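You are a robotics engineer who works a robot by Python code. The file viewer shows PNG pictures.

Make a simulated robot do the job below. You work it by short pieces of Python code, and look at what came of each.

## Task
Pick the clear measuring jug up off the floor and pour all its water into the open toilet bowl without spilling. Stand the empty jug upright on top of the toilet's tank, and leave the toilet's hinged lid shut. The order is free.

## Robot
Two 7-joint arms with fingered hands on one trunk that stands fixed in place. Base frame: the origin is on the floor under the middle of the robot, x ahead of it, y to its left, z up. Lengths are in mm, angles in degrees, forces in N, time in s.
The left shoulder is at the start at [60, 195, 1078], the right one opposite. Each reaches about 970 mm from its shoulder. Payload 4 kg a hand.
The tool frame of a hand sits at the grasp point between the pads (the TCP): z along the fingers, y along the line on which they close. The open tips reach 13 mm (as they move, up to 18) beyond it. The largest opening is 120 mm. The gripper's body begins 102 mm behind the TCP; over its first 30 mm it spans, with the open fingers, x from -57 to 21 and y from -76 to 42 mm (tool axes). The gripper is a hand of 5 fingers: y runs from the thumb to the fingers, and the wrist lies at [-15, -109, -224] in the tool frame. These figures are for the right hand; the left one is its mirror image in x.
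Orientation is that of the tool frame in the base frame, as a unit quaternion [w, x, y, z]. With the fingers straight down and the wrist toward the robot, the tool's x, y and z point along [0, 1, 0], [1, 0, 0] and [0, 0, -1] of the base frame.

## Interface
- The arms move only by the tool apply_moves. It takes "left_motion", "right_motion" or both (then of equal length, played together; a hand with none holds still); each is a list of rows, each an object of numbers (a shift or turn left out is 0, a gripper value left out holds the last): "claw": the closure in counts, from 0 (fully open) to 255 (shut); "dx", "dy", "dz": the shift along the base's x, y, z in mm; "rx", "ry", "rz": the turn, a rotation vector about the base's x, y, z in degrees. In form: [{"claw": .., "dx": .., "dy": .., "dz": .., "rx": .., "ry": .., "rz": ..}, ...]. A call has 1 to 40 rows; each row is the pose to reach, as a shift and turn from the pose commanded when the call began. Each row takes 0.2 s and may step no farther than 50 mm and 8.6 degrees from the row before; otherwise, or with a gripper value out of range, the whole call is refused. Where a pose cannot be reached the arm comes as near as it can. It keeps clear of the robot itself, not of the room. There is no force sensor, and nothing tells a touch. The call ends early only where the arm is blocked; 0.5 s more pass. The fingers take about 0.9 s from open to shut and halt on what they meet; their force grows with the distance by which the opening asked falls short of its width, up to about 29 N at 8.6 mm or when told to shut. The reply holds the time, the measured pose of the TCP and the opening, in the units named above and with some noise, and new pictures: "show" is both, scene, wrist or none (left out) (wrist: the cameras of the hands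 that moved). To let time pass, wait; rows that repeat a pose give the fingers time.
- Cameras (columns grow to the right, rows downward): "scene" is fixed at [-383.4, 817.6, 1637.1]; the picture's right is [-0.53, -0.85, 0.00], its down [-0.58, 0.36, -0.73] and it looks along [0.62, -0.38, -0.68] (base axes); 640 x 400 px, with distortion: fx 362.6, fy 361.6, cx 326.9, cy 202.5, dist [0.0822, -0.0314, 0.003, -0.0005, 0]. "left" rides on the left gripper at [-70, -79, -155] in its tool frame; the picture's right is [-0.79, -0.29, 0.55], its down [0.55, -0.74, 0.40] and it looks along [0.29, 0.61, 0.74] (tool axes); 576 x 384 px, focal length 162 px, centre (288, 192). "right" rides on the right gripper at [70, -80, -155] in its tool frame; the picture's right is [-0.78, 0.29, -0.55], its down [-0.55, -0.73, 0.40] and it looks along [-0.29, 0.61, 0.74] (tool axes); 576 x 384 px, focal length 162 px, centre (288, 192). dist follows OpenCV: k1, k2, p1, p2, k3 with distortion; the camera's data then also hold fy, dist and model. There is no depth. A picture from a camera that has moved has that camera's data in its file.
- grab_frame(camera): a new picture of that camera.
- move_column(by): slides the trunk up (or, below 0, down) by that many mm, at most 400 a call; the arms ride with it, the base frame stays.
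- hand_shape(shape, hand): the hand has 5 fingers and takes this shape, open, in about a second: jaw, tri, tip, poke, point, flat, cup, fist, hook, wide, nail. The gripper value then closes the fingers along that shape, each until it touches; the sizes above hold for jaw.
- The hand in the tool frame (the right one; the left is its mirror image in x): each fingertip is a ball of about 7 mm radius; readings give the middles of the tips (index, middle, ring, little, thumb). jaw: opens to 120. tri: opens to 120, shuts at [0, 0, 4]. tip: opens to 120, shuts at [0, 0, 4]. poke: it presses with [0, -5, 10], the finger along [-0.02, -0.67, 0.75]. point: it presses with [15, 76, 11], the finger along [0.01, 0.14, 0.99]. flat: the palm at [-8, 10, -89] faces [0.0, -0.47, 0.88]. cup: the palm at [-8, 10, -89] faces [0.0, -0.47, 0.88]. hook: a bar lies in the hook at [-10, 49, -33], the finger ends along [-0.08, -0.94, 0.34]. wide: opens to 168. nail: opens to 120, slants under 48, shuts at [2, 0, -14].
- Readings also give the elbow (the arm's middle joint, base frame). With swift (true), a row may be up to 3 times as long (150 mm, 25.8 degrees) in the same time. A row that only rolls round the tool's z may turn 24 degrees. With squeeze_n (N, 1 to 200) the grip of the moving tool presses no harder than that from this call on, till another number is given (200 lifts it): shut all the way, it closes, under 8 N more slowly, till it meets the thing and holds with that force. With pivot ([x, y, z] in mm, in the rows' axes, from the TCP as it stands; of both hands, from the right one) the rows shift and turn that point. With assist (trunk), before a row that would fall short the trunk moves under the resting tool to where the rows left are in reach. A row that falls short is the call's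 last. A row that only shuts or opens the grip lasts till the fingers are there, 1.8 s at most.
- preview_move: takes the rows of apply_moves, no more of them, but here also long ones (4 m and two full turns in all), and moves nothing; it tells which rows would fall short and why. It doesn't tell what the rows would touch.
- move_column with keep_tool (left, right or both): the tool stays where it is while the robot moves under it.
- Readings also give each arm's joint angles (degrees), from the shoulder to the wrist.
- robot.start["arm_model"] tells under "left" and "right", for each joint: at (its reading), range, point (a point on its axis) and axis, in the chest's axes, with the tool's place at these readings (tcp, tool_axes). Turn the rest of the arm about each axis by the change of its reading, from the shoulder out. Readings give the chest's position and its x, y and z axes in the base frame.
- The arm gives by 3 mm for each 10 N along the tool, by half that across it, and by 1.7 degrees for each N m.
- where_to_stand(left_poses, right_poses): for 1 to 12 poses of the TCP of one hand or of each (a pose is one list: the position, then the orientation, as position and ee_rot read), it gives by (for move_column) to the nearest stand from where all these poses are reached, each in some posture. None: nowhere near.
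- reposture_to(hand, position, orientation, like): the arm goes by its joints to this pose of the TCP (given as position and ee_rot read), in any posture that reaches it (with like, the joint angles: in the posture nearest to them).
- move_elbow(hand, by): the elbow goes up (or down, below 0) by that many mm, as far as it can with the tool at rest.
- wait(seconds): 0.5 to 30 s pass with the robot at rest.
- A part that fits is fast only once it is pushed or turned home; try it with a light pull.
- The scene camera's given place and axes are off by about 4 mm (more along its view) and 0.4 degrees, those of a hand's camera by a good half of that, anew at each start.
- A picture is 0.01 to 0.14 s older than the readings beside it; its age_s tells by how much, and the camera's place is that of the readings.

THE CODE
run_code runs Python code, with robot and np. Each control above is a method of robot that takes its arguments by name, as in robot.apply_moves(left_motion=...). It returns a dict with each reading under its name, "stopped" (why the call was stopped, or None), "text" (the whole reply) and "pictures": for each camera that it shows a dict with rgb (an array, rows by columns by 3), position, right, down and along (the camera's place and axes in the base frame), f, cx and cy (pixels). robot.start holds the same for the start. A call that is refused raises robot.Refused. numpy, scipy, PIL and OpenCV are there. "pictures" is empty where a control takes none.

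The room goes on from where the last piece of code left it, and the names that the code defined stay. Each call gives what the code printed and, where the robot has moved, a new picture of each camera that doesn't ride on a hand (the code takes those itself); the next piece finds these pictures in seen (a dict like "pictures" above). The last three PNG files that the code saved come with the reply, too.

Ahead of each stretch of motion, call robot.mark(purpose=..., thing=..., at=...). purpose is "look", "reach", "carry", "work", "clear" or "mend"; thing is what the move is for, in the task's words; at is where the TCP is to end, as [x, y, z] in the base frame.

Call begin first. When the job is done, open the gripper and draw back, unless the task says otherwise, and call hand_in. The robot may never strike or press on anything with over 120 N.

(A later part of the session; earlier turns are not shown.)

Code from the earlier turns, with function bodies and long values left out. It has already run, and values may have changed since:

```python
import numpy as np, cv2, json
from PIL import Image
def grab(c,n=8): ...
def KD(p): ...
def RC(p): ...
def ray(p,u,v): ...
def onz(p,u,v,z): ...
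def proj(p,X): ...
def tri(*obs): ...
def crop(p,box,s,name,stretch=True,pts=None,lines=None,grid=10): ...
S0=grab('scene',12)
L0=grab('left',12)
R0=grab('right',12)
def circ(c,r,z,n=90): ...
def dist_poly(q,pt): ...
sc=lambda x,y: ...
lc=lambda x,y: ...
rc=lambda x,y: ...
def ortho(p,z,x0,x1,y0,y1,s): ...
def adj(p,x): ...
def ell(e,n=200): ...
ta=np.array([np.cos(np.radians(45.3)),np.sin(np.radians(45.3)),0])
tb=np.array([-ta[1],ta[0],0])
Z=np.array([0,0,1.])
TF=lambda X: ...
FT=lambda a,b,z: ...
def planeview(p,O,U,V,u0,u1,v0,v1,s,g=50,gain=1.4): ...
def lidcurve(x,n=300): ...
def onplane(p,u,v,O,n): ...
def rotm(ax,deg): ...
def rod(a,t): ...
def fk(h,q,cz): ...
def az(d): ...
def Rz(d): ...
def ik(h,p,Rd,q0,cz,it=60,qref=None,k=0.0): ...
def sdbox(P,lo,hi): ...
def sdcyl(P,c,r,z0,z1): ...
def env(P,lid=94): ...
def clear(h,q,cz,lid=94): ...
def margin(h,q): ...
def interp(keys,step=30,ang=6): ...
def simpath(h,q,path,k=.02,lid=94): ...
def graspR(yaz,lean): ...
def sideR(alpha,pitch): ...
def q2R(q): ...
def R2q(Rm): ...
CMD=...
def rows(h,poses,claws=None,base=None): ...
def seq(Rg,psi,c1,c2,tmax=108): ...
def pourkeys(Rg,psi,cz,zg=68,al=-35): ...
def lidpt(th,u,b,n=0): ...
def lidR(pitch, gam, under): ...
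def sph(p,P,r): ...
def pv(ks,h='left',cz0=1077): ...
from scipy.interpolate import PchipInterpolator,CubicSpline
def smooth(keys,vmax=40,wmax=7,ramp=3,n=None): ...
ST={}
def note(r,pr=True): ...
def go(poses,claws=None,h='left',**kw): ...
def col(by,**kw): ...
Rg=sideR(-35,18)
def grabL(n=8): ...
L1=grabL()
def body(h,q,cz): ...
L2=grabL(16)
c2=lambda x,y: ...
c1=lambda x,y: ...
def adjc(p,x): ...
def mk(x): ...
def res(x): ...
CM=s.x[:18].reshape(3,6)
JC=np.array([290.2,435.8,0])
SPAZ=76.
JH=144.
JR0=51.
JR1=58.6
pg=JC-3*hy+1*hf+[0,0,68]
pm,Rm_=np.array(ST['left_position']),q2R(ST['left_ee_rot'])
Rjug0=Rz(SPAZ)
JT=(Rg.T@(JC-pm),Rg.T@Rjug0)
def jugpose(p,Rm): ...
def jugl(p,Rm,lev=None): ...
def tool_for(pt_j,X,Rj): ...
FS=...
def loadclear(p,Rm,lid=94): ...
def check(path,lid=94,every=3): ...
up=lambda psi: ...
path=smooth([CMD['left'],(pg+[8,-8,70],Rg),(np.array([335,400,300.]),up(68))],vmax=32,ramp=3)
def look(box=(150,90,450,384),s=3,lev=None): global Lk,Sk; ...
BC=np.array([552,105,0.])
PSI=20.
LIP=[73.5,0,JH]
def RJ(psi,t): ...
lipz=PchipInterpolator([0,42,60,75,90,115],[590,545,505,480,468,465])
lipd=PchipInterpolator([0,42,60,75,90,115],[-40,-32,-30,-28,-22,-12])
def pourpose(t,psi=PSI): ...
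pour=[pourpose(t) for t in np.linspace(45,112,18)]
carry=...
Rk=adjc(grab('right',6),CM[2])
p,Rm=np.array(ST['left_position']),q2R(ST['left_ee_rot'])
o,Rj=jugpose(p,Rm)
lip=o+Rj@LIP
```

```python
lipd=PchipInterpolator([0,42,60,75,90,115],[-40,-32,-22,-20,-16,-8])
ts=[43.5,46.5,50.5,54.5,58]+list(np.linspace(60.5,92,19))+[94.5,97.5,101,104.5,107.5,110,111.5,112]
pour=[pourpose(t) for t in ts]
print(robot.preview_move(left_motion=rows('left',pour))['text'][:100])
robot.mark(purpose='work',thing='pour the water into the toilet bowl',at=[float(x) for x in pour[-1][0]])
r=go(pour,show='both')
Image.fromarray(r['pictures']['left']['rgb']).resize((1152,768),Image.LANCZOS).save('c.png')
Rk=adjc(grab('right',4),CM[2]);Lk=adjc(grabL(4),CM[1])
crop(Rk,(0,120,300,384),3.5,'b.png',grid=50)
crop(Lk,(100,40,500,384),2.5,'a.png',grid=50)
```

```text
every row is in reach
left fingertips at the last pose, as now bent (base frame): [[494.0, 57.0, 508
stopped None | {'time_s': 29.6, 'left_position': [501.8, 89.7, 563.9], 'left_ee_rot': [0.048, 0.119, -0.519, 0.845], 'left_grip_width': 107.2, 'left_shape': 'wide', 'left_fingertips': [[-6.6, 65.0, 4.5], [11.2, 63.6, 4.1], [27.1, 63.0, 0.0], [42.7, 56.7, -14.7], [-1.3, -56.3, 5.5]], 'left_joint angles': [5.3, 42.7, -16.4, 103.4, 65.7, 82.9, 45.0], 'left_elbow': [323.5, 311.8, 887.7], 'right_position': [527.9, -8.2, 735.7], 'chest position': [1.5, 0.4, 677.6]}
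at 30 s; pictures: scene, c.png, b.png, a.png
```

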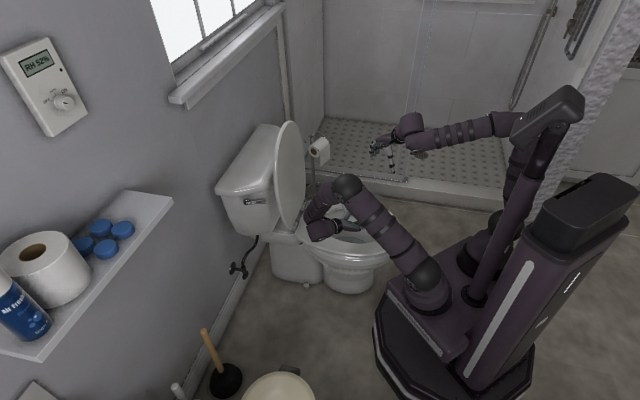

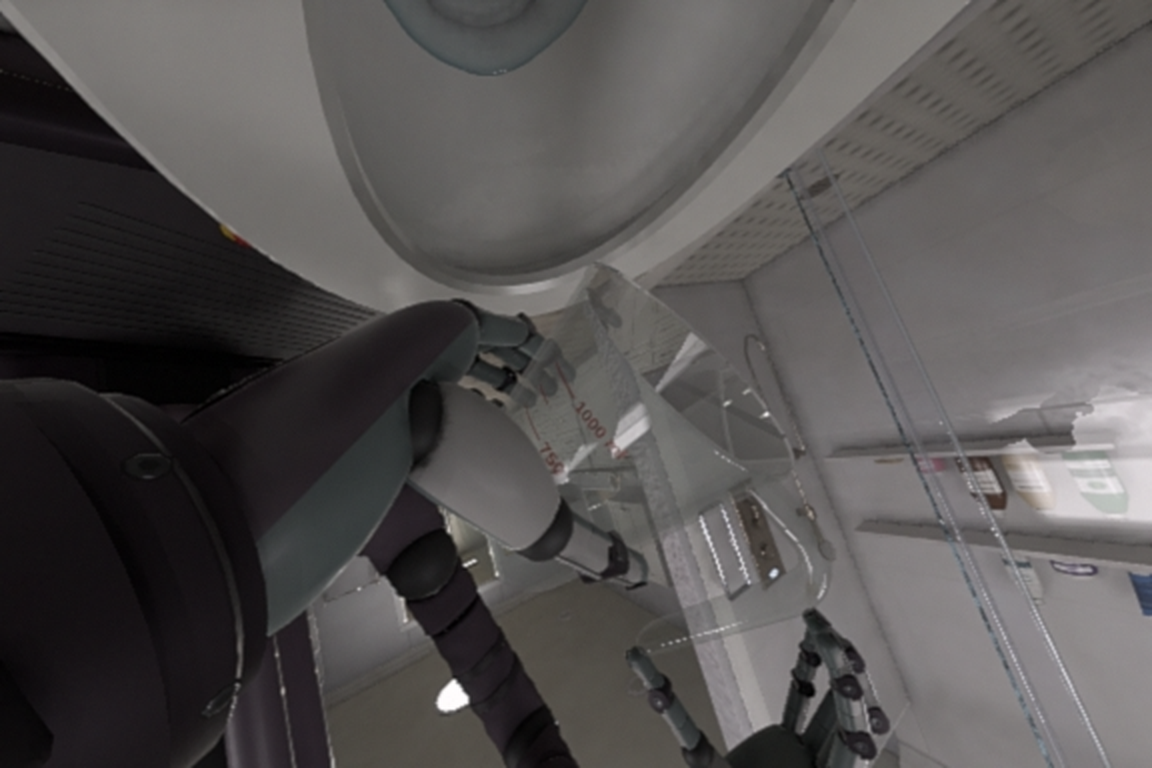

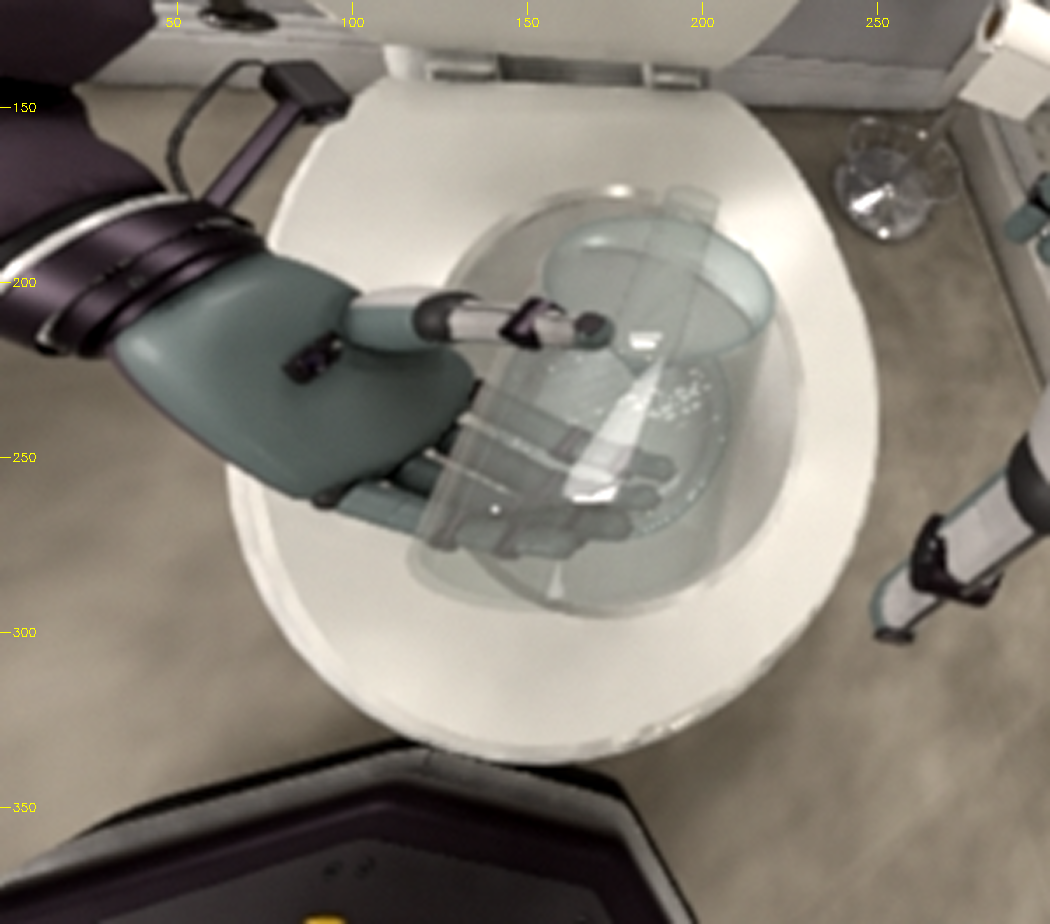

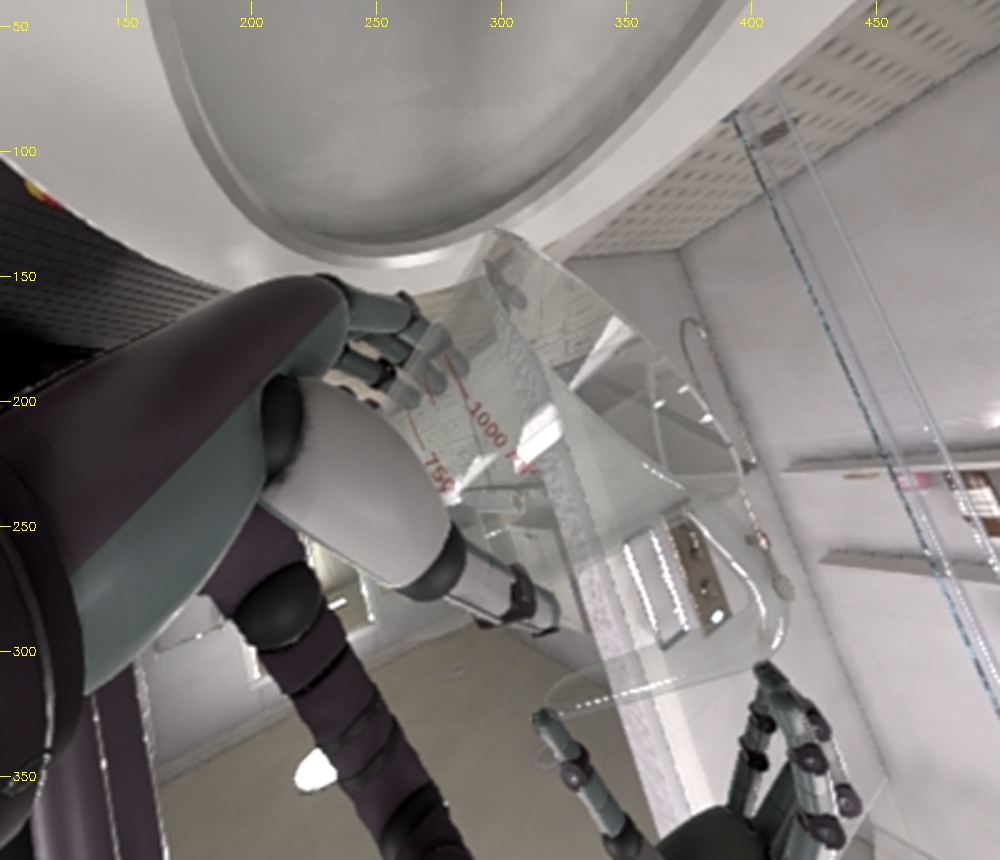

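```python
Rk2=adjc(grab('right',8),CM[2]);Lk2=adjc(grabL(8),CM[1])
p,Rm=np.array(ST['left_position']),q2R(ST['left_ee_rot'])
crop(Rk2,(90,150,260,320),6,'b.png',grid=20)
crop(Rk2,(90,150,260,320),6,'c.png',grid=20,lines=jugl(p,Rm))
crop(Lk2,(230,100,430,340),4,'a.png',grid=20)
print(robot.grab_frame(camera='scene').get('time_s'))
```

```text
None
at 30 s; pictures: b.png, c.png, a.png
```

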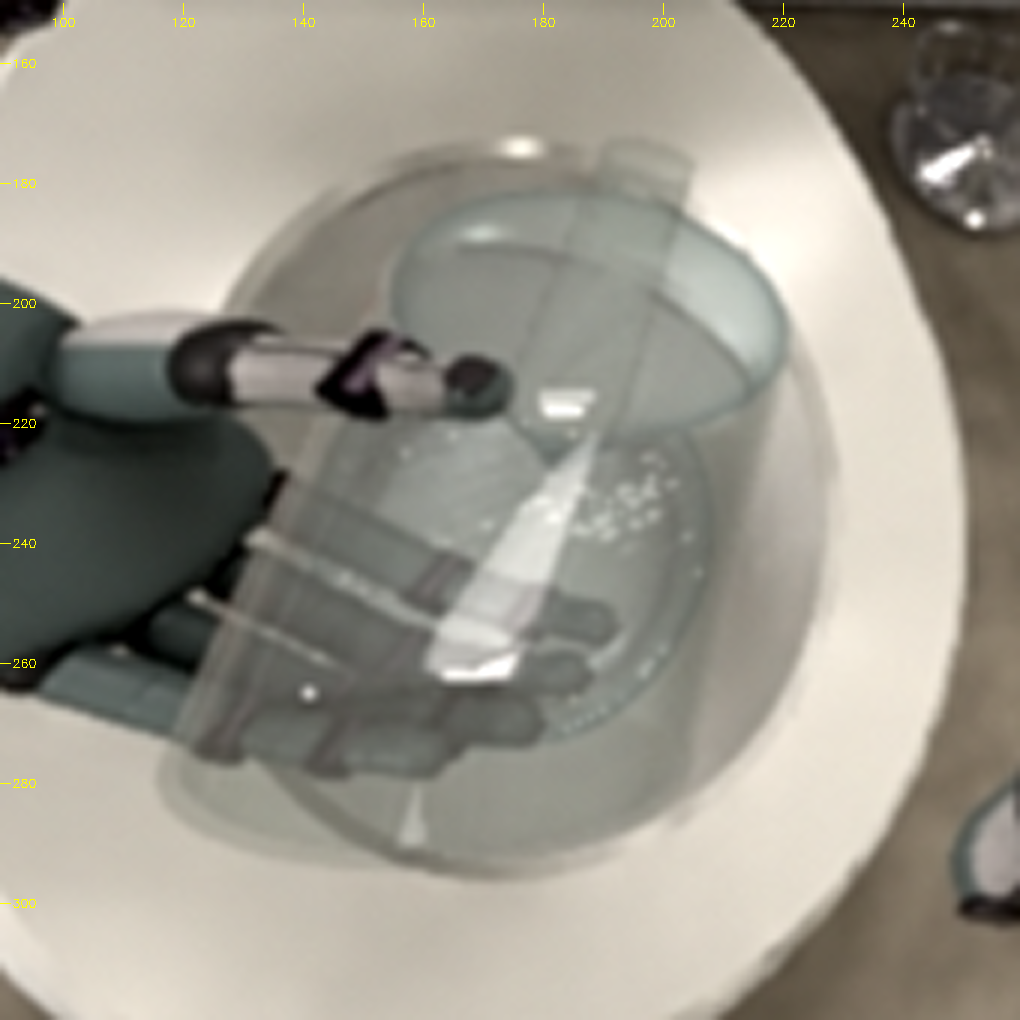

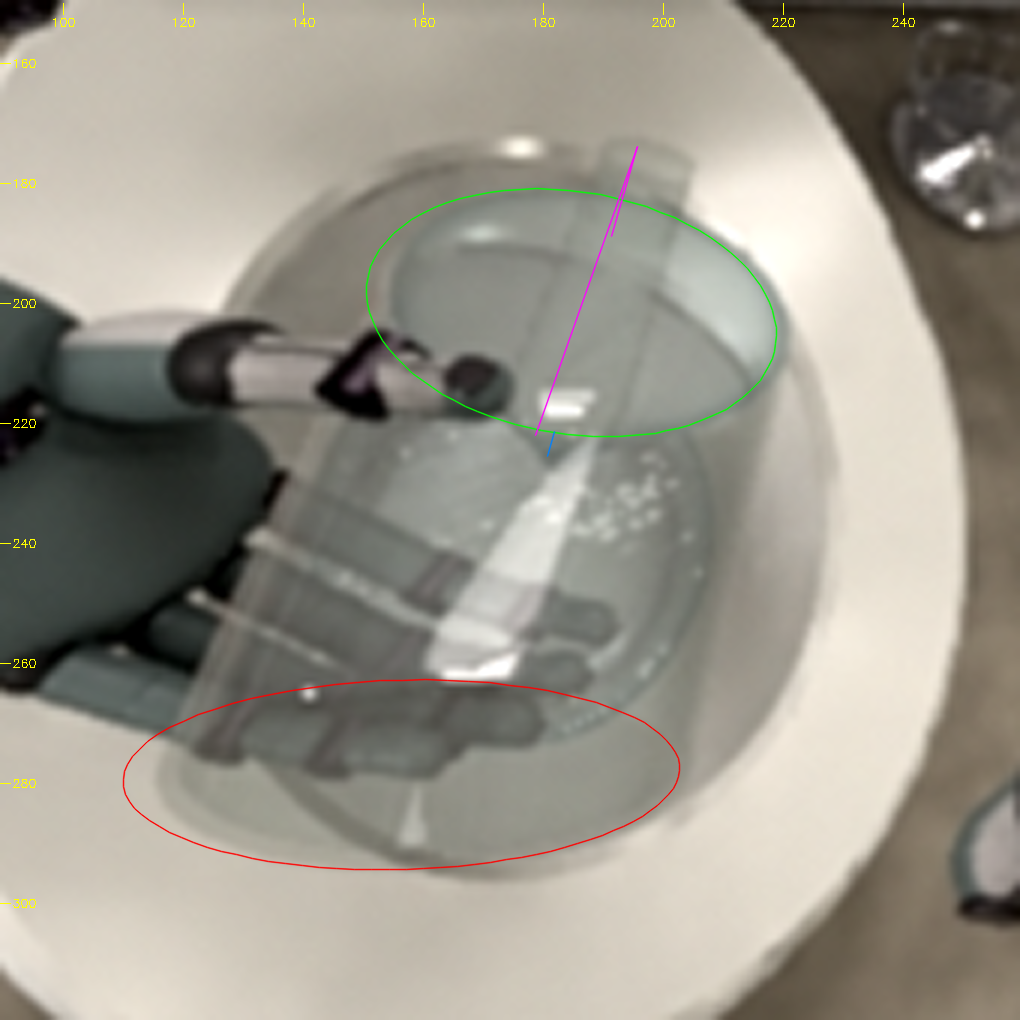

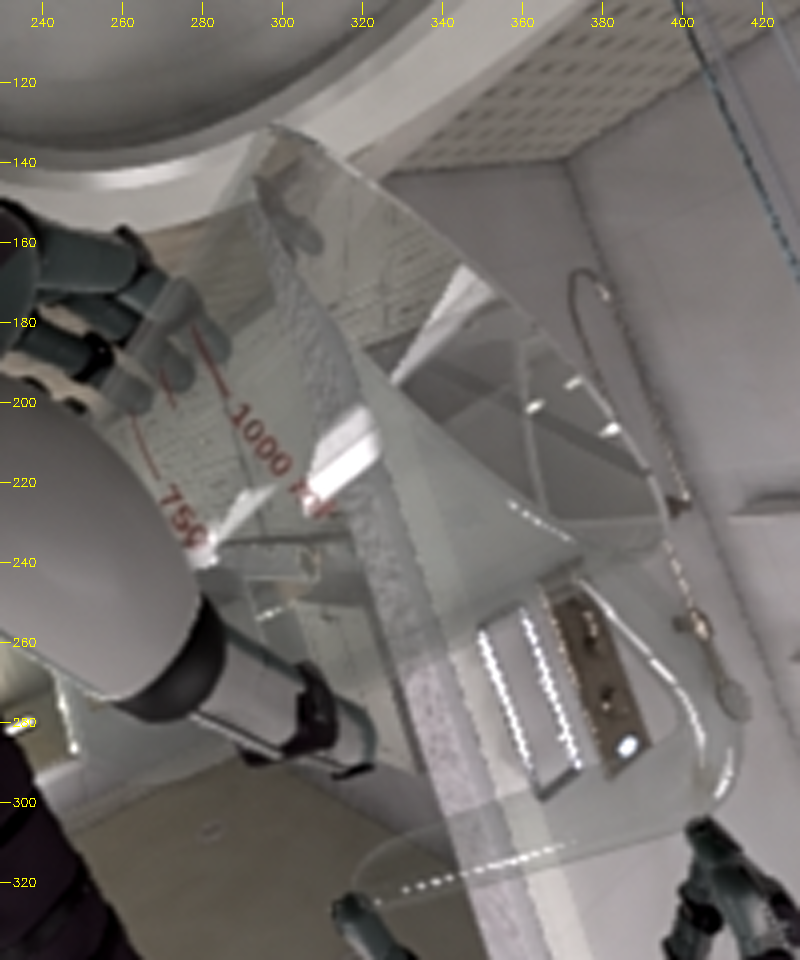

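```python
note(robot.wait(seconds=2))
Rk3=adjc(grab('right',8),CM[2]);Lk3=adjc(grabL(8),CM[1])
crop(Rk3,(90,150,260,320),6,'b.png',grid=20)
crop(Lk3,(230,100,430,340),4,'a.png',grid=20)
```

```text
stopped None | {'time_s': 31.6, 'left_position': [502.0, 89.9, 563.9], 'left_ee_rot': [0.048, 0.119, -0.52, 0.845], 'left_grip_width': 107.2, 'left_shape': 'wide', 'left_fingertips': [[-6.6, 65.0, 4.5], [11.2, 63.6, 4.1], [27.1, 63.0, 0.0], [42.7, 56.7, -14.7], [-1.3, -56.3, 5.5]], 'left_joint angles': [5.4, 42.7, -16.4, 103.4, 65.7, 82.9, 44.9], 'left_elbow': [323.5, 311.8, 887.7], 'right_position': [527.9, -8.2, 735.7], 'chest position': [1.5, 0.4, 677.6]}
at 32 s; pictures: scene, b.png, a.png
```

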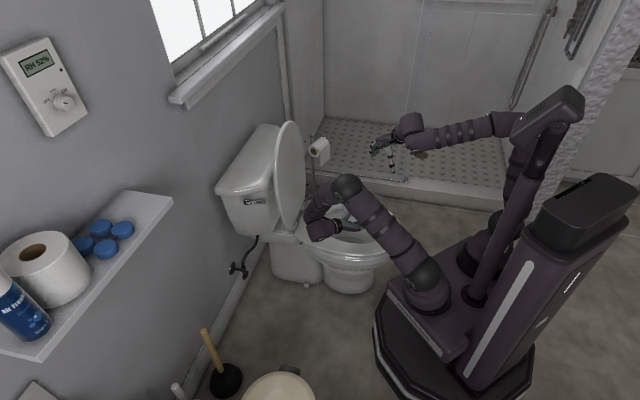

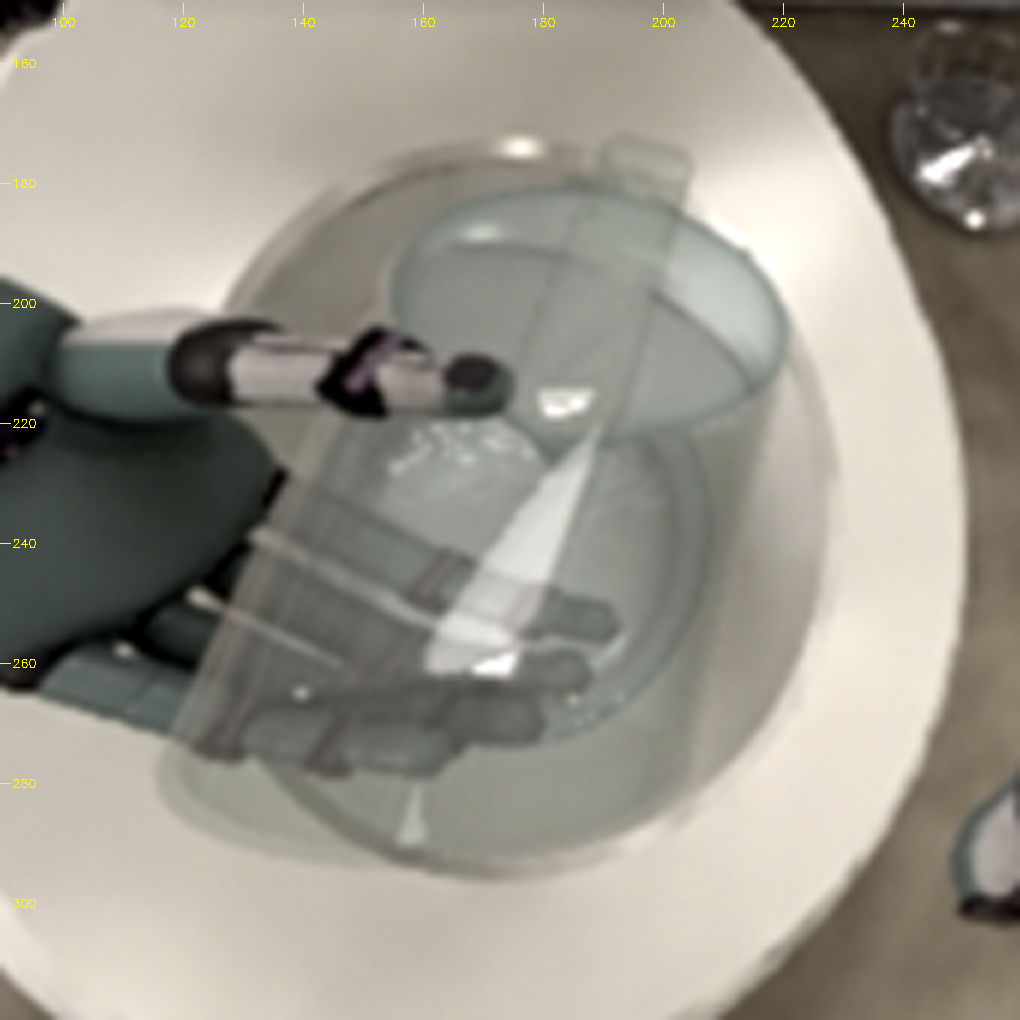

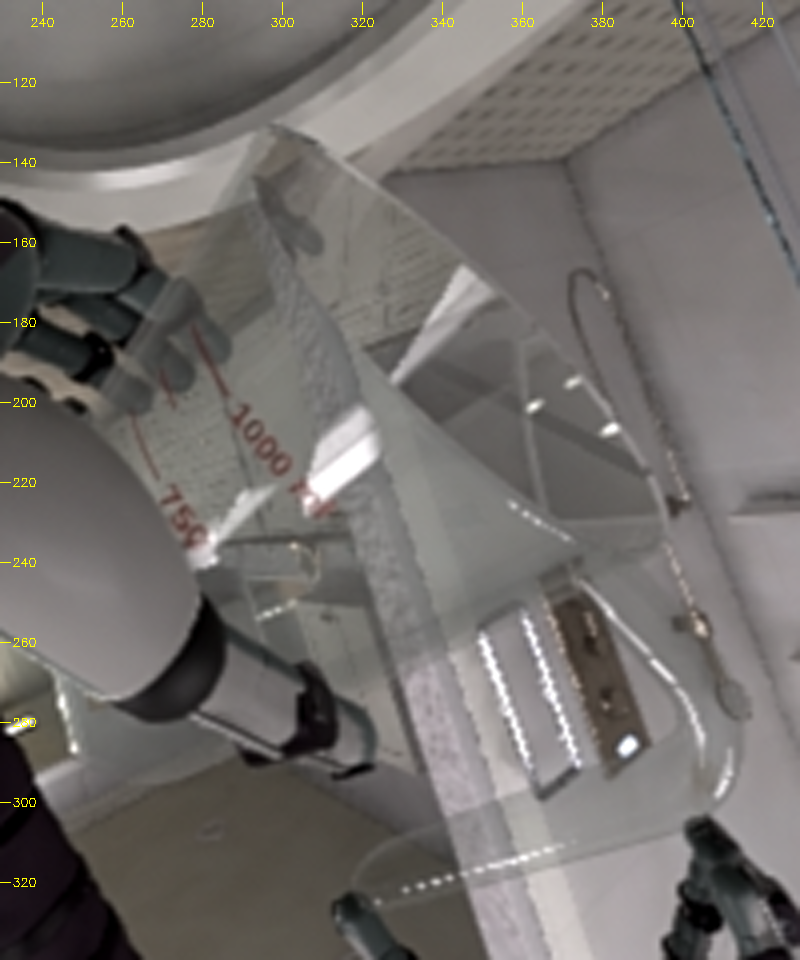

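```python
def upal(al): return Rz(al+35)@Rg
def tankpose(a,b,z,al): return tool_for([0,0,0],FT(a,b,z),Rz(al+111))
qn=np.array(ST['left_joint angles'])
mid=tool_for([0,0,0],np.array([530,175,470.]),RJ(42,0))
back=smooth([CMD['left'],tool_for(LIP,BC+az(24)*0+Z*530,RJ(24,65)),mid],vmax=30,wmax=8,ramp=2.5)
check(back,every=3)
qm,*_=simpath('left',qn,[(p,Rm,678) for p,Rm in back],k=.1)
for upby in(200,300,400):
  for al in(-20,-10,0):
    czz=678+upby
    keys=[(mid[0]+[0,0,upby],mid[1]),tankpose(-110,215,800,(al-69)/2),tankpose(70,215,790,al-6),tankpose(168,155,775,al),tankpose(168,155,738,al)]
    path=smooth(keys,vmax=40,wmax=7)
    q2,*a=simpath('left',qm,[(p,Rm,czz) for p,Rm in path],k=.1)
    lc_=min(loadclear(p,Rm) for p,Rm in path[:-3])
    print(upby,al,q2.round(),a,lc_,pv([(p,Rm,678) for p,Rm in back[::3]]+[(p,Rm,czz) for p,Rm in path],cz0=678)[:200])
```

```text
0 [500.  87. 565.] [  6.  42. -16. 104.  66.  81.  43.] 0 (80, 'bowl') (62, 'bowl')
3 [471.  70. 567.] [  5.  35. -14. 114.  68.  69.  21.] 0 (86, 'bowl') (64, 'bowl')
6 [459.  66. 567.] [  7.  30. -12. 121.  74.  59.  -3.] 0 (91, 'bowl') (61, 'bowl')
9 [465.  79. 564.] [  9.  25. -11. 126.  84.  51. -29.] 0 (101, 'bowl') (66, 'bowl')
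12 [486. 116. 554.] [ 14.  23. -13. 129.  98.  51. -60.] 0 (109, 'bowl') (65, 'bowl')
15 [521. 168. 540.] [ 19.  27. -15. 127. 109.  59. -87.] 0 (111, 'bowl') (65, 'bowl')
16 [526. 175. 539.] [ 20.  27. -15. 127. 110.  60. -90.] 0 (111, 'bowl') (65, 'bowl')
17 every row is in reach

200 -20 [ 20.  34. -23.  90. 143.  33. -77.] [0, (47, 'tank'), (17, 4)] (4, 'lid') every row is in reach
200 -10 [ -2.  39. -49.  97. 163.  36. -77.] [0, (46, 'tank'), (1, 5)] (3, 'lid') every row is in reach
200 0 [-26.  68. -89.  97. 162.  29. -32.] [63, (40, 'lid'), (1, 5)] (6, 'lid') every row is in reach
300 -20 [ 28.  45. -19.  88. 149.  42. -85.] [0, (47, 'tank'), (15, 5)] (3, 'lid') every row is in reach
300 -10 [  5.  50. -46.  95. 163.  46. -78.] [52, (40, 'tank'), (1, 5)] (4, 'lid') every row is in reach
300 0 [ -22.  103. -105.   95.  163.   33.    5.] [126, (40, 'lid'), (1, 5)] (6, 'lid') every row is in reach
400 -20 [ 38.  58.  -9.  80. 150.  46. -93.] [0, (47, 'tank'), (14, 5)] (4, 'lid') every row is in reach
400 -10 [  52.   61.   15.   86.  163.   50. -123.] [45, (47, 'tank'), (1, 5)] (2, 'lid') every row is in reach
400 0 [  69.   80.   50.   88.  163.   59. -161.] [94, (37, 'lid'), (1, 5)] (7, 'lid') every row is in reach
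at 32 s; pictures: scene
```

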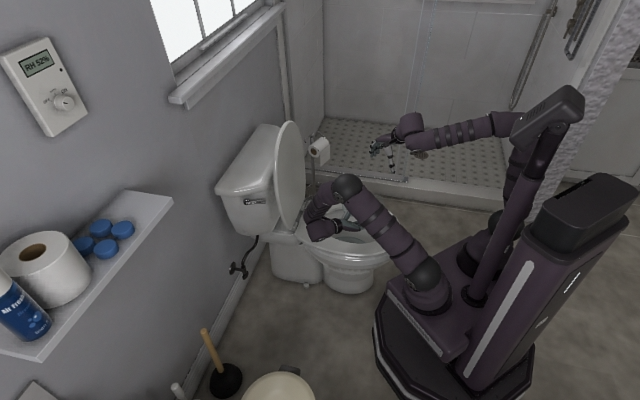

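```python
mid=tankpose(-190,215,462,-52)
back=smooth([CMD['left'],tool_for(LIP,BC+Z*530,RJ(24,68)),tool_for([0,0,0],np.array([462,150,482.]),RJ(40,25)),mid],vmax=32,wmax=8,ramp=2.5)
check(back,every=3)
robot.mark(purpose='carry',thing='empty jug',at=[float(x) for x in tankpose(168,155,738,-15)[0]])
r=go(back)
look()
```

```text
0 [500.  87. 565.] [  6.  42. -16. 104.  66.  81.  43.] 0 (81, 'bowl') (63, 'bowl')
3 [472.  70. 572.] [  5.  35. -14. 114.  68.  69.  23.] 0 (91, 'bowl') (69, 'bowl')
6 [461.  67. 573.] [  6.  29. -12. 121.  73.  59.  -0.] 0 (96, 'bowl') (66, 'bowl')
9 [470.  99. 563.] [ 11.  26. -13. 125.  83.  54. -27.] 0 (96, 'bowl') (64, 'bowl')
12 [481. 164. 546.] [ 20.  24. -15. 128.  95.  56. -56.] 0 (95, 'bowl') (56, 'bowl')
15 [467. 245. 536.] [ 29.  21. -20. 133. 104.  63. -82.] 0 (124, 'bowl') (54, 'bowl')
18 [448. 304. 531.] [ 36.  22. -23. 134. 107.  71. -93.] 0 (153, 'chest') (57, 'bowl')
19 every row is in reach

stopped None | {'time_s': 36.0, 'left_position': [445.0, 303.1, 531.4], 'left_ee_rot': [0.527, 0.355, 0.727, -0.26], 'left_grip_width': 107.2, 'left_shape': 'wide', 'left_fingertips': [[-6.6, 65.0, 4.5], [11.2, 63.6, 4.1], [27.1, 63.0, 0.0], [42.7, 56.7, -14.7], [0.5, -56.8, 5.8]], 'left_joint angles': [29.9, 21.9, -29.9, 135.0, 107.3, 72.6, -92.3], 'left_elbow': [189.2, 395.9, 945.0], 'right_position': [527.9, -7.8, 735.7], 'chest position': [1.8, 0.7, 677.7]}
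at 36 s; pictures: scene, a.png, c.png
```

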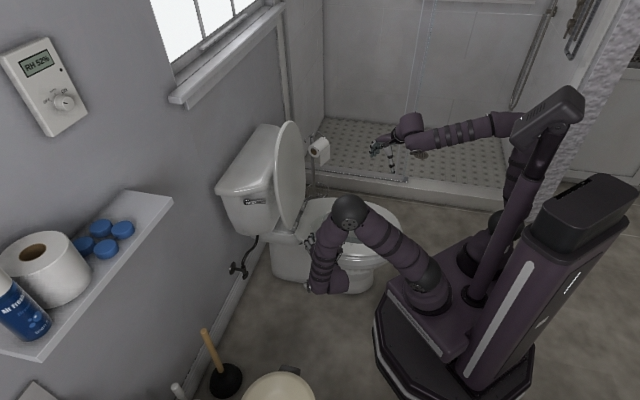

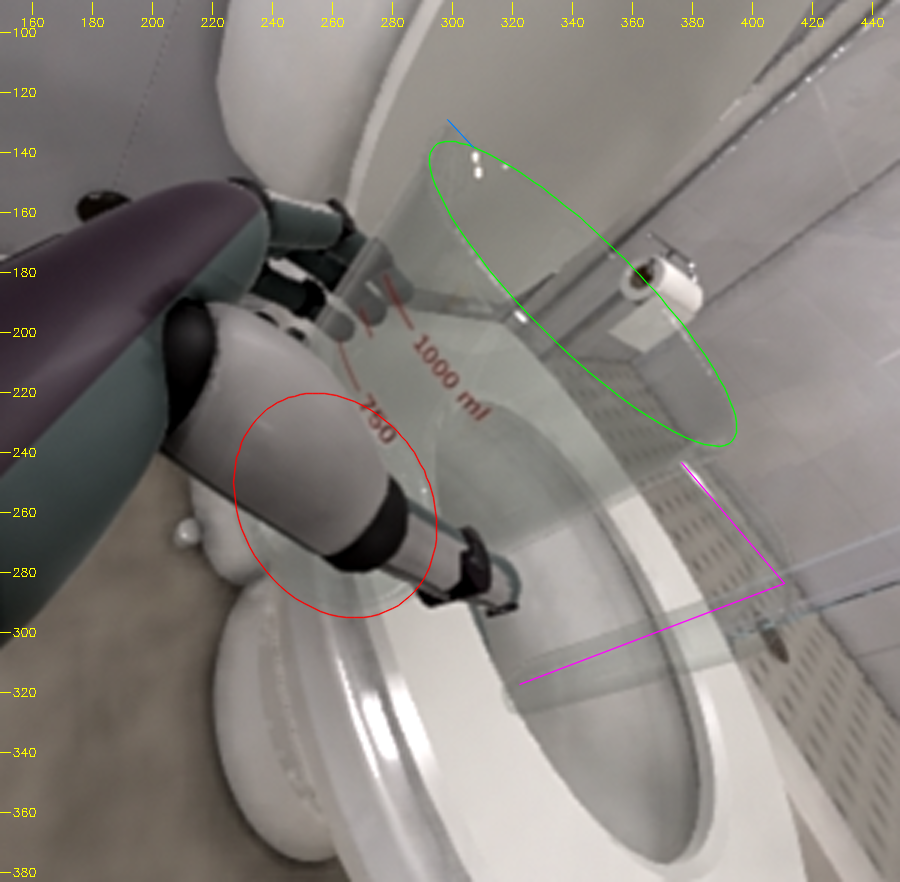

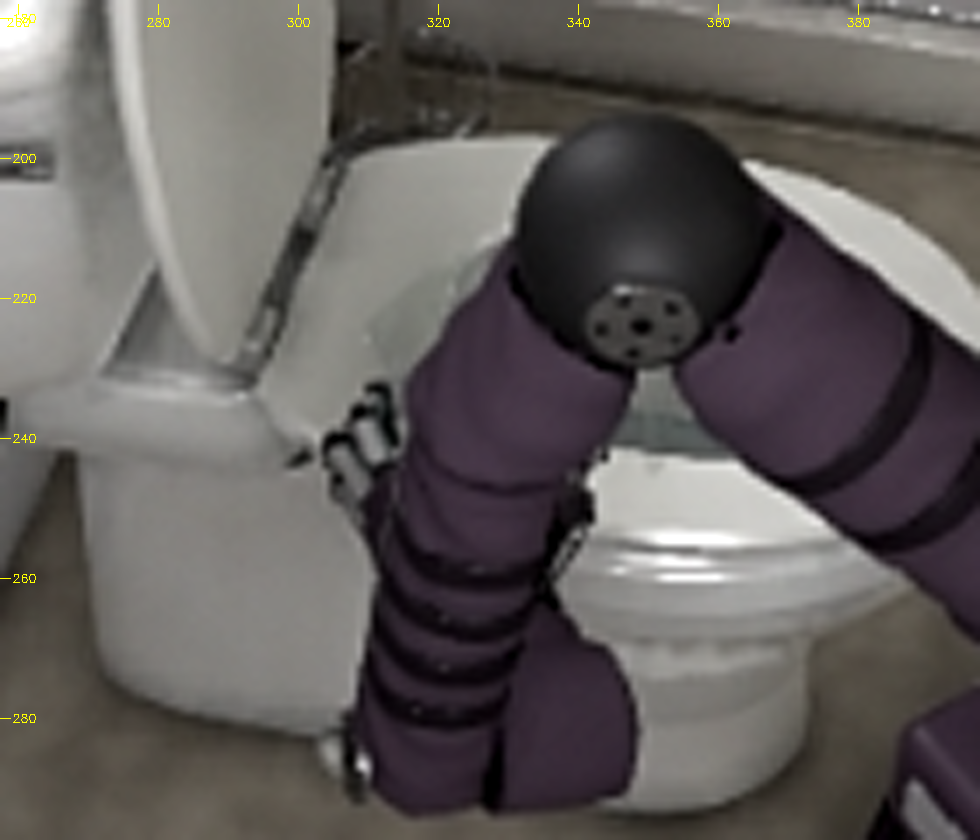

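```python
L5=Lk;R5raw=grab('right',10);R5=adjc(R5raw,CM[2])
crop(R5,(0,100,300,384),3.5,'b.png',grid=20)
col(400)
L6raw=grabL(10);L6=adjc(L6raw,CM[1])
crop(L6,(0,0,576,384),2,'a.png',grid=50)
```

```text
stopped None | {'time_s': 41.4, 'left_position': [444.5, 305.1, 932.1], 'left_ee_rot': [0.527, 0.356, 0.727, -0.26], 'left_grip_width': 107.2, 'left_shape': 'wide', 'left_fingertips': [[-5.7, 64.1, 3.8], [11.2, 63.6, 4.1], [27.1, 63.0, 0.0], [42.7, 56.7, -14.7], [0.5, -56.8, 5.8]], 'left_joint angles': [29.0, 22.0, -30.9, 134.9, 107.3, 72.9, -92.0], 'left_elbow': [193.8, 391.3, 1341.0], 'right_position': [528.9, -6.3, 1134.4], 'chest position': [1.2, 0.7, 1076.8]}
at 41 s; pictures: scene, b.png, a.png
```

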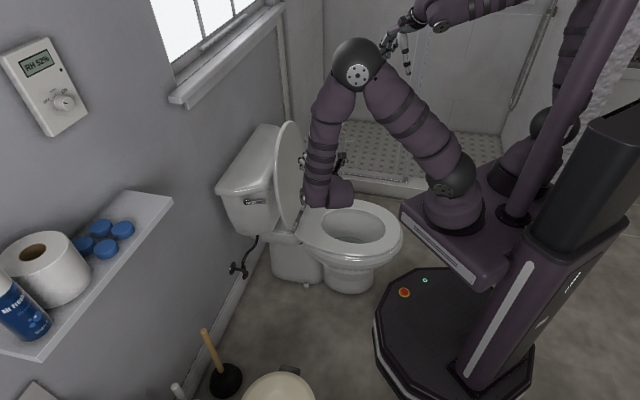

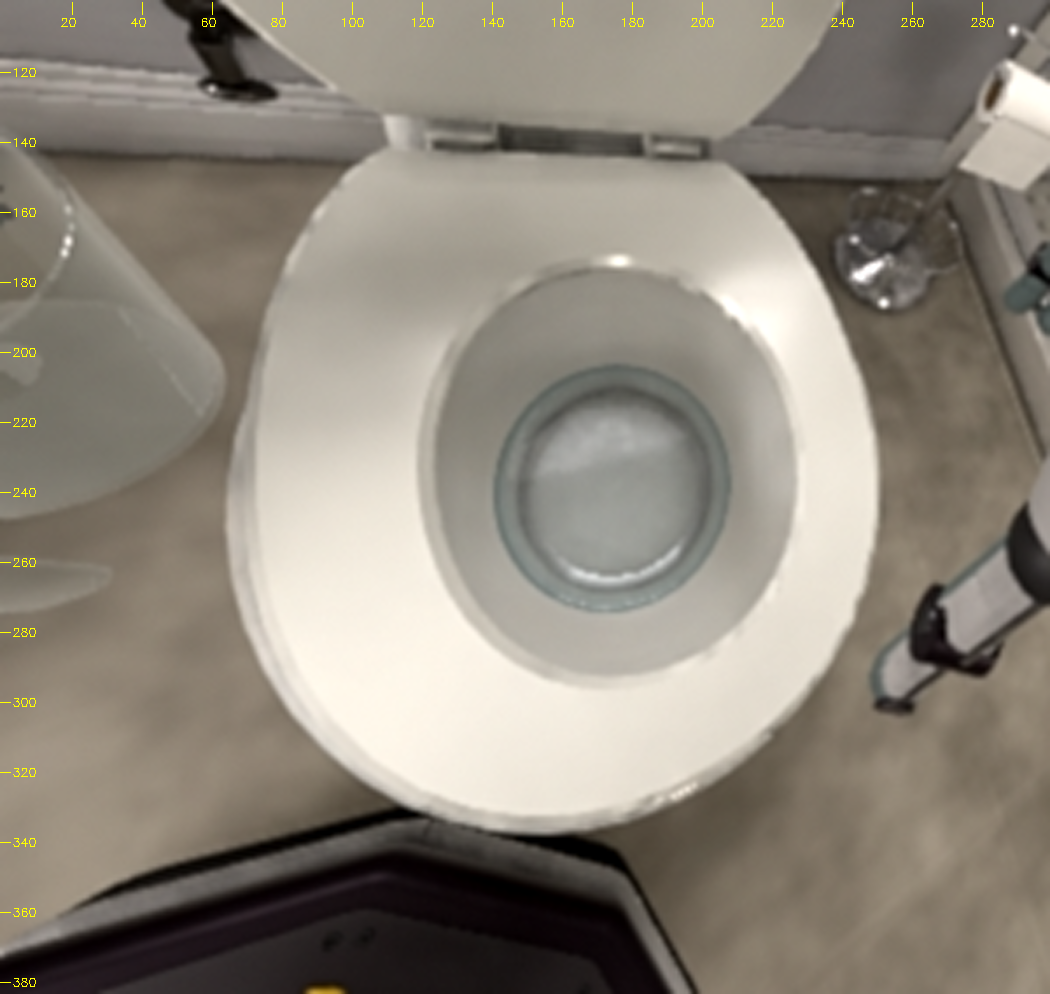

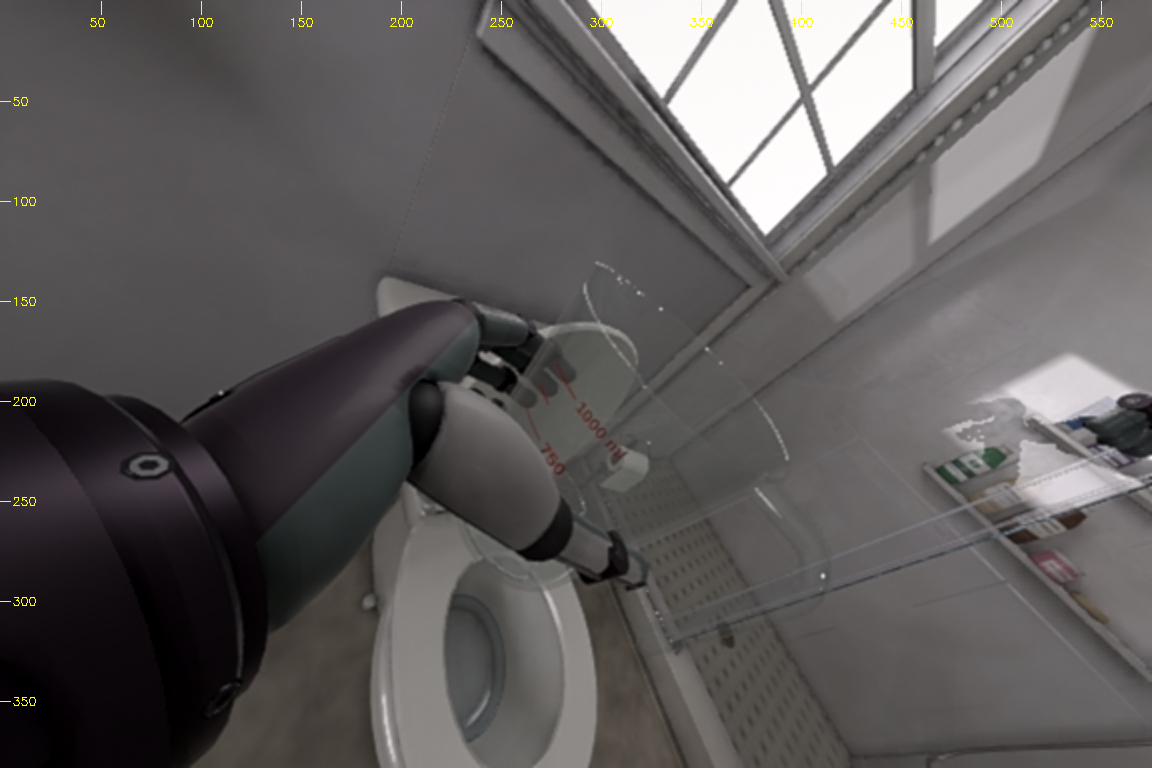

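```python
L1a=adjc(L1,CM[1]);L0a=adjc(L0,CM[1]);R0a=adjc(R0,CM[2]);S0a=adjc(S0,CM[0]);L2a=adjc(L2,CM[1])
print(L1a['position'],TF(L1a['position']))
def tankl(z,ins=0): return np.array([FT(a,b,z) for a,b in[(250-ins,-245+ins),(250-ins,245-ins),(160,245-ins),(58+ins,180-ins/2),(58+ins,-180+ins/2),(160,-245+ins),(250-ins,-245+ins)]])
crop(L1a,(320,90,400,165),12,'a.png',lines=[tankl(735,12),tankl(745,12)])
Image.fromarray(np.hstack([planeview(p,FT(0,0,738),-tb,ta,-320,320,-50,320,1.) for p in (S0a,L0a,R0a)])).save('b.png')
crop(S0a,(205,115,300,215),10,'c.png',lines=[tankl(735,12),circ(FT(168,155,0),51,738)])
```

```text
[102.5960564  445.20812082 713.58008921] [[-335.90711798  561.52075353  713.58008921]]
at 41 s; pictures: a.png, b.png, c.png
```

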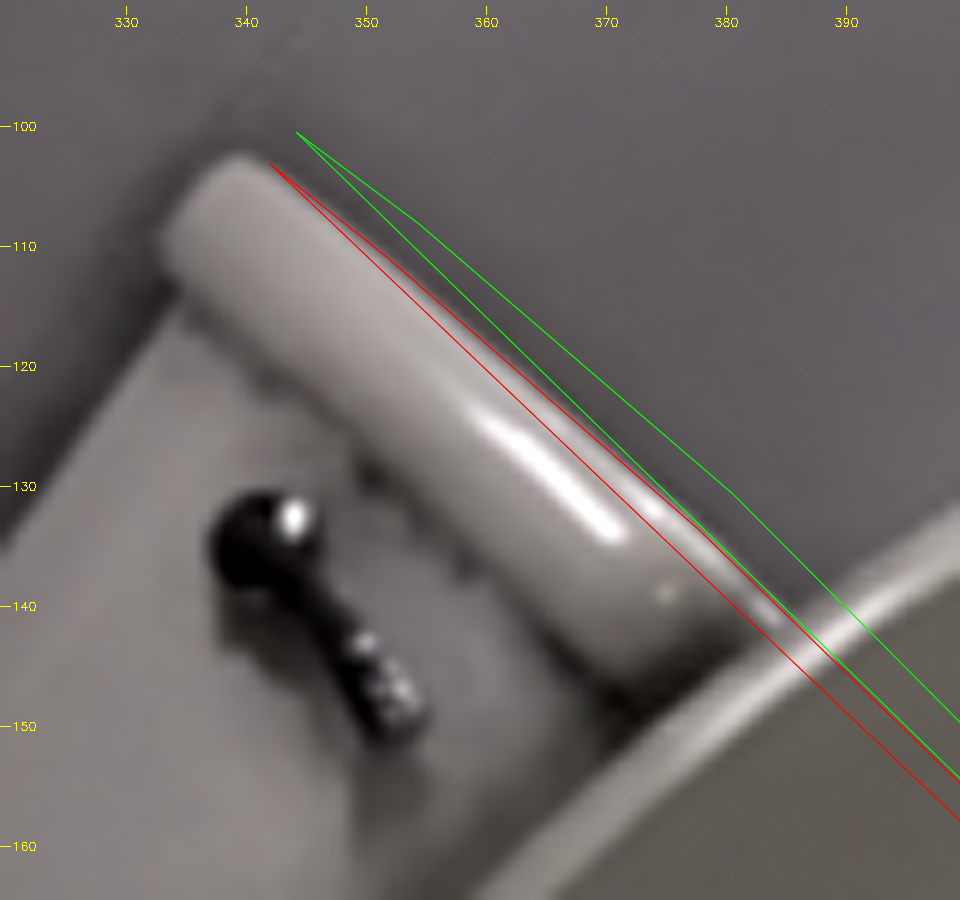

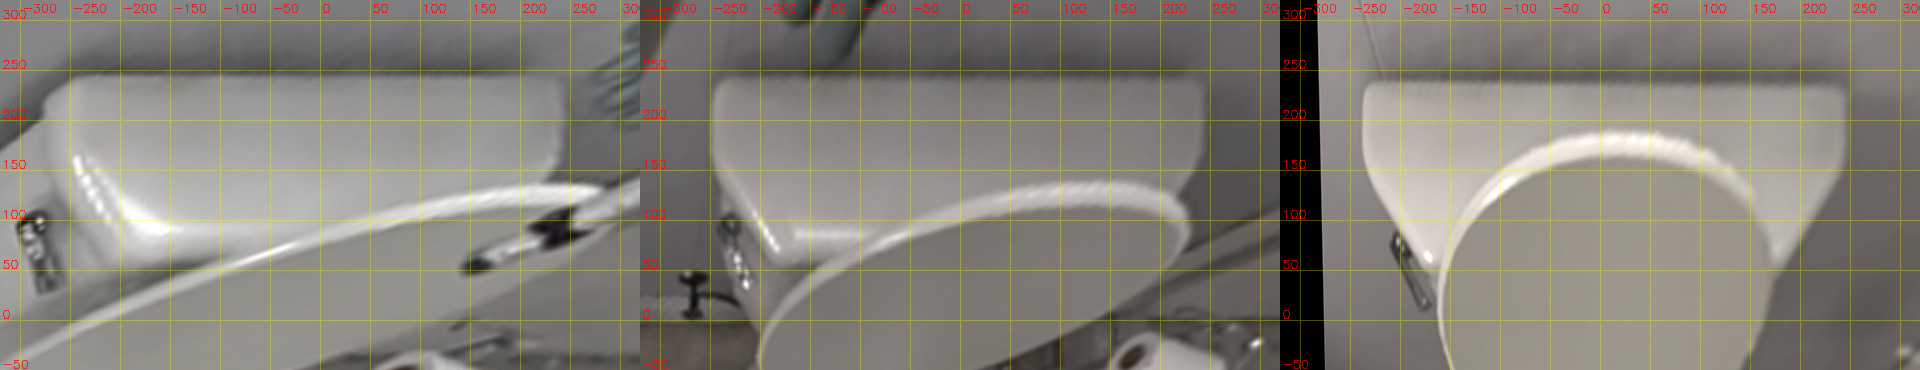

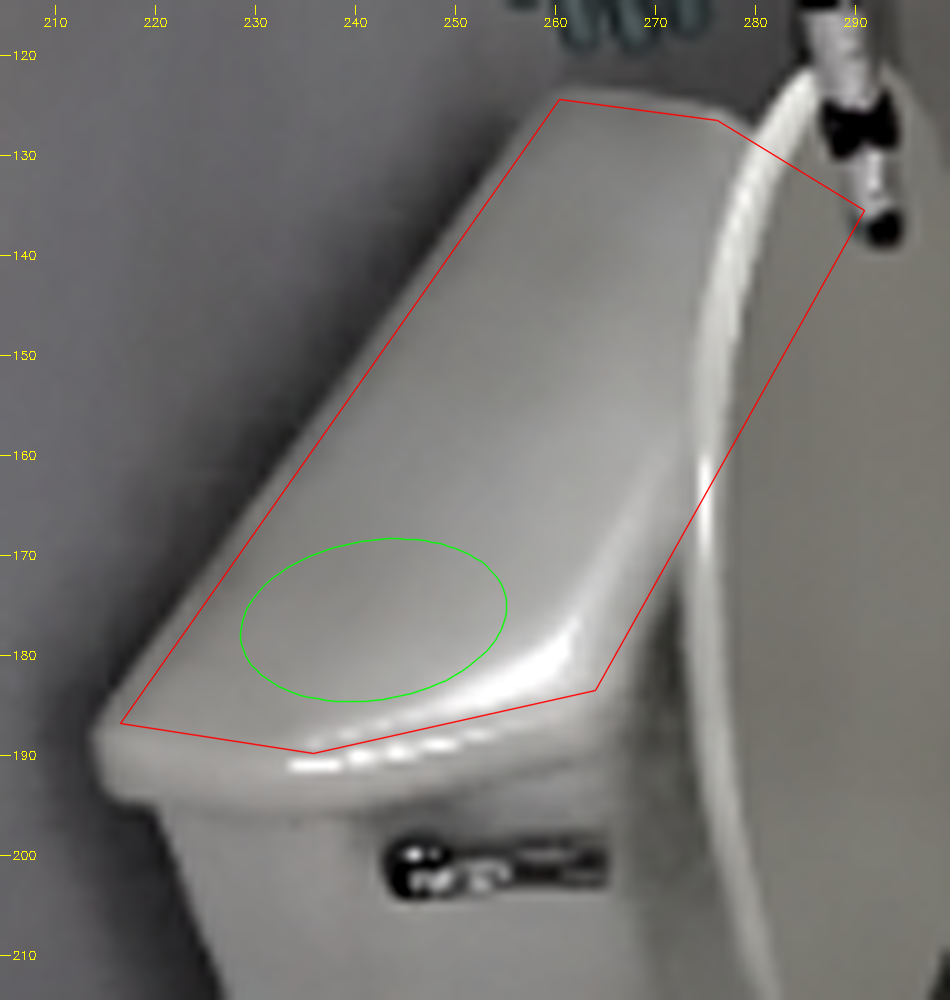

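```python
AL=-15;PA,PB=170,148
keys=[CMD['left'],tankpose(-70,250,850,-38),tankpose(70,255,825,-22),tankpose(158,190,790,-16),tankpose(PA,PB,762,AL)]
path=smooth(keys,vmax=36,wmax=6,ramp=3)
check(path,every=1)
ok=min(loadclear(p,Rm)[0] for p,Rm in path)>=18
if ok:
    r=go(path);look(box=(100,40,500,384),s=2.5)
```

```text
0 [451. 311. 930.] [ 30.  23. -30. 134. 108.  73. -92.] 0 (158, 'chest') (183, 'lid')
1 [460. 332. 929.] [ 31.  23. -30. 132. 110.  72. -90.] 0 (169, 'chest') (170, 'lid')
2 [474. 359. 926.] [ 32.  24. -30. 129. 112.  71. -89.] 0 (185, 'chest') (150, 'lid')
3 [490. 386. 923.] [ 32.  25. -29. 126. 115.  70. -87.] 0 (201, 'chest') (130, 'lid')
4 [507. 412. 919.] [ 33.  27. -28. 123. 119.  69. -86.] 0 (216, 'chest') (113, 'lid')
5 [525. 438. 915.] [ 34.  28. -28. 120. 123.  67. -85.] 0 (212, 'tank') (99, 'lid')
6 [543. 463. 910.] [ 34.  30. -27. 117. 127.  65. -84.] 0 (201, 'tank') (91, 'lid')
7 [563. 487. 905.] [ 34.  32. -26. 114. 131.  63. -84.] 0 (191, 'tank') (86, 'lid')
8 [587. 507. 898.] [ 34.  34. -25. 110. 135.  60. -84.] 0 (179, 'tank') (81, 'lid')
9 [615. 518. 890.] [ 33.  37. -23. 107. 141.  58. -86.] 0 (163, 'tank') (70, 'lid')
10 [645. 525. 882.] [ 32.  40. -22. 103. 146.  55. -87.] 0 (146, 'tank') (50, 'lid')
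11 [675. 529. 873.] [ 32.  43. -21.  98. 150.  52. -88.] 0 (129, 'tank') (33, 'lid')
12 [704. 532. 862.] [ 31.  47. -20.  93. 154.  50. -89.] 0 (111, 'tank') (39, 'lid')
13 [730. 526. 848.] [ 30.  51. -19.  88. 157.  48. -91.] 0 (90, 'tank') (41, 'tank')
14 [745. 515. 835.] [ 29.  54. -18.  86. 160.  48. -93.] 0 (75, 'tank') (29, 'tank')
15 [750. 511. 831.] [ 29.  55. -17.  86. 161.  48. -94.] 0 (70, 'tank') (24, 'tank')
16 every row is in reach

stopped None | {'time_s': 45.2, 'left_position': [747.6, 510.6, 833.4], 'left_ee_rot': [0.582, 0.105, 0.803, -0.079], 'left_grip_width': 107.2, 'left_shape': 'wide', 'left_fingertips': [[-4.9, 63.7, 3.8], [12.1, 64.2, 4.2], [27.1, 63.0, 0.0], [42.7, 56.7, -14.7], [0.3, -55.5, 4.3]], 'left_joint angles': [24.4, 54.6, -24.0, 87.0, 162.1, 49.1, -88.9], 'left_elbow': [333.1, 387.4, 1195.8], 'right_position': [528.4, -6.5, 1135.0], 'chest position': [2.0, 1.7, 1077.0]}
at 45 s; pictures: scene, a.png, c.png
```

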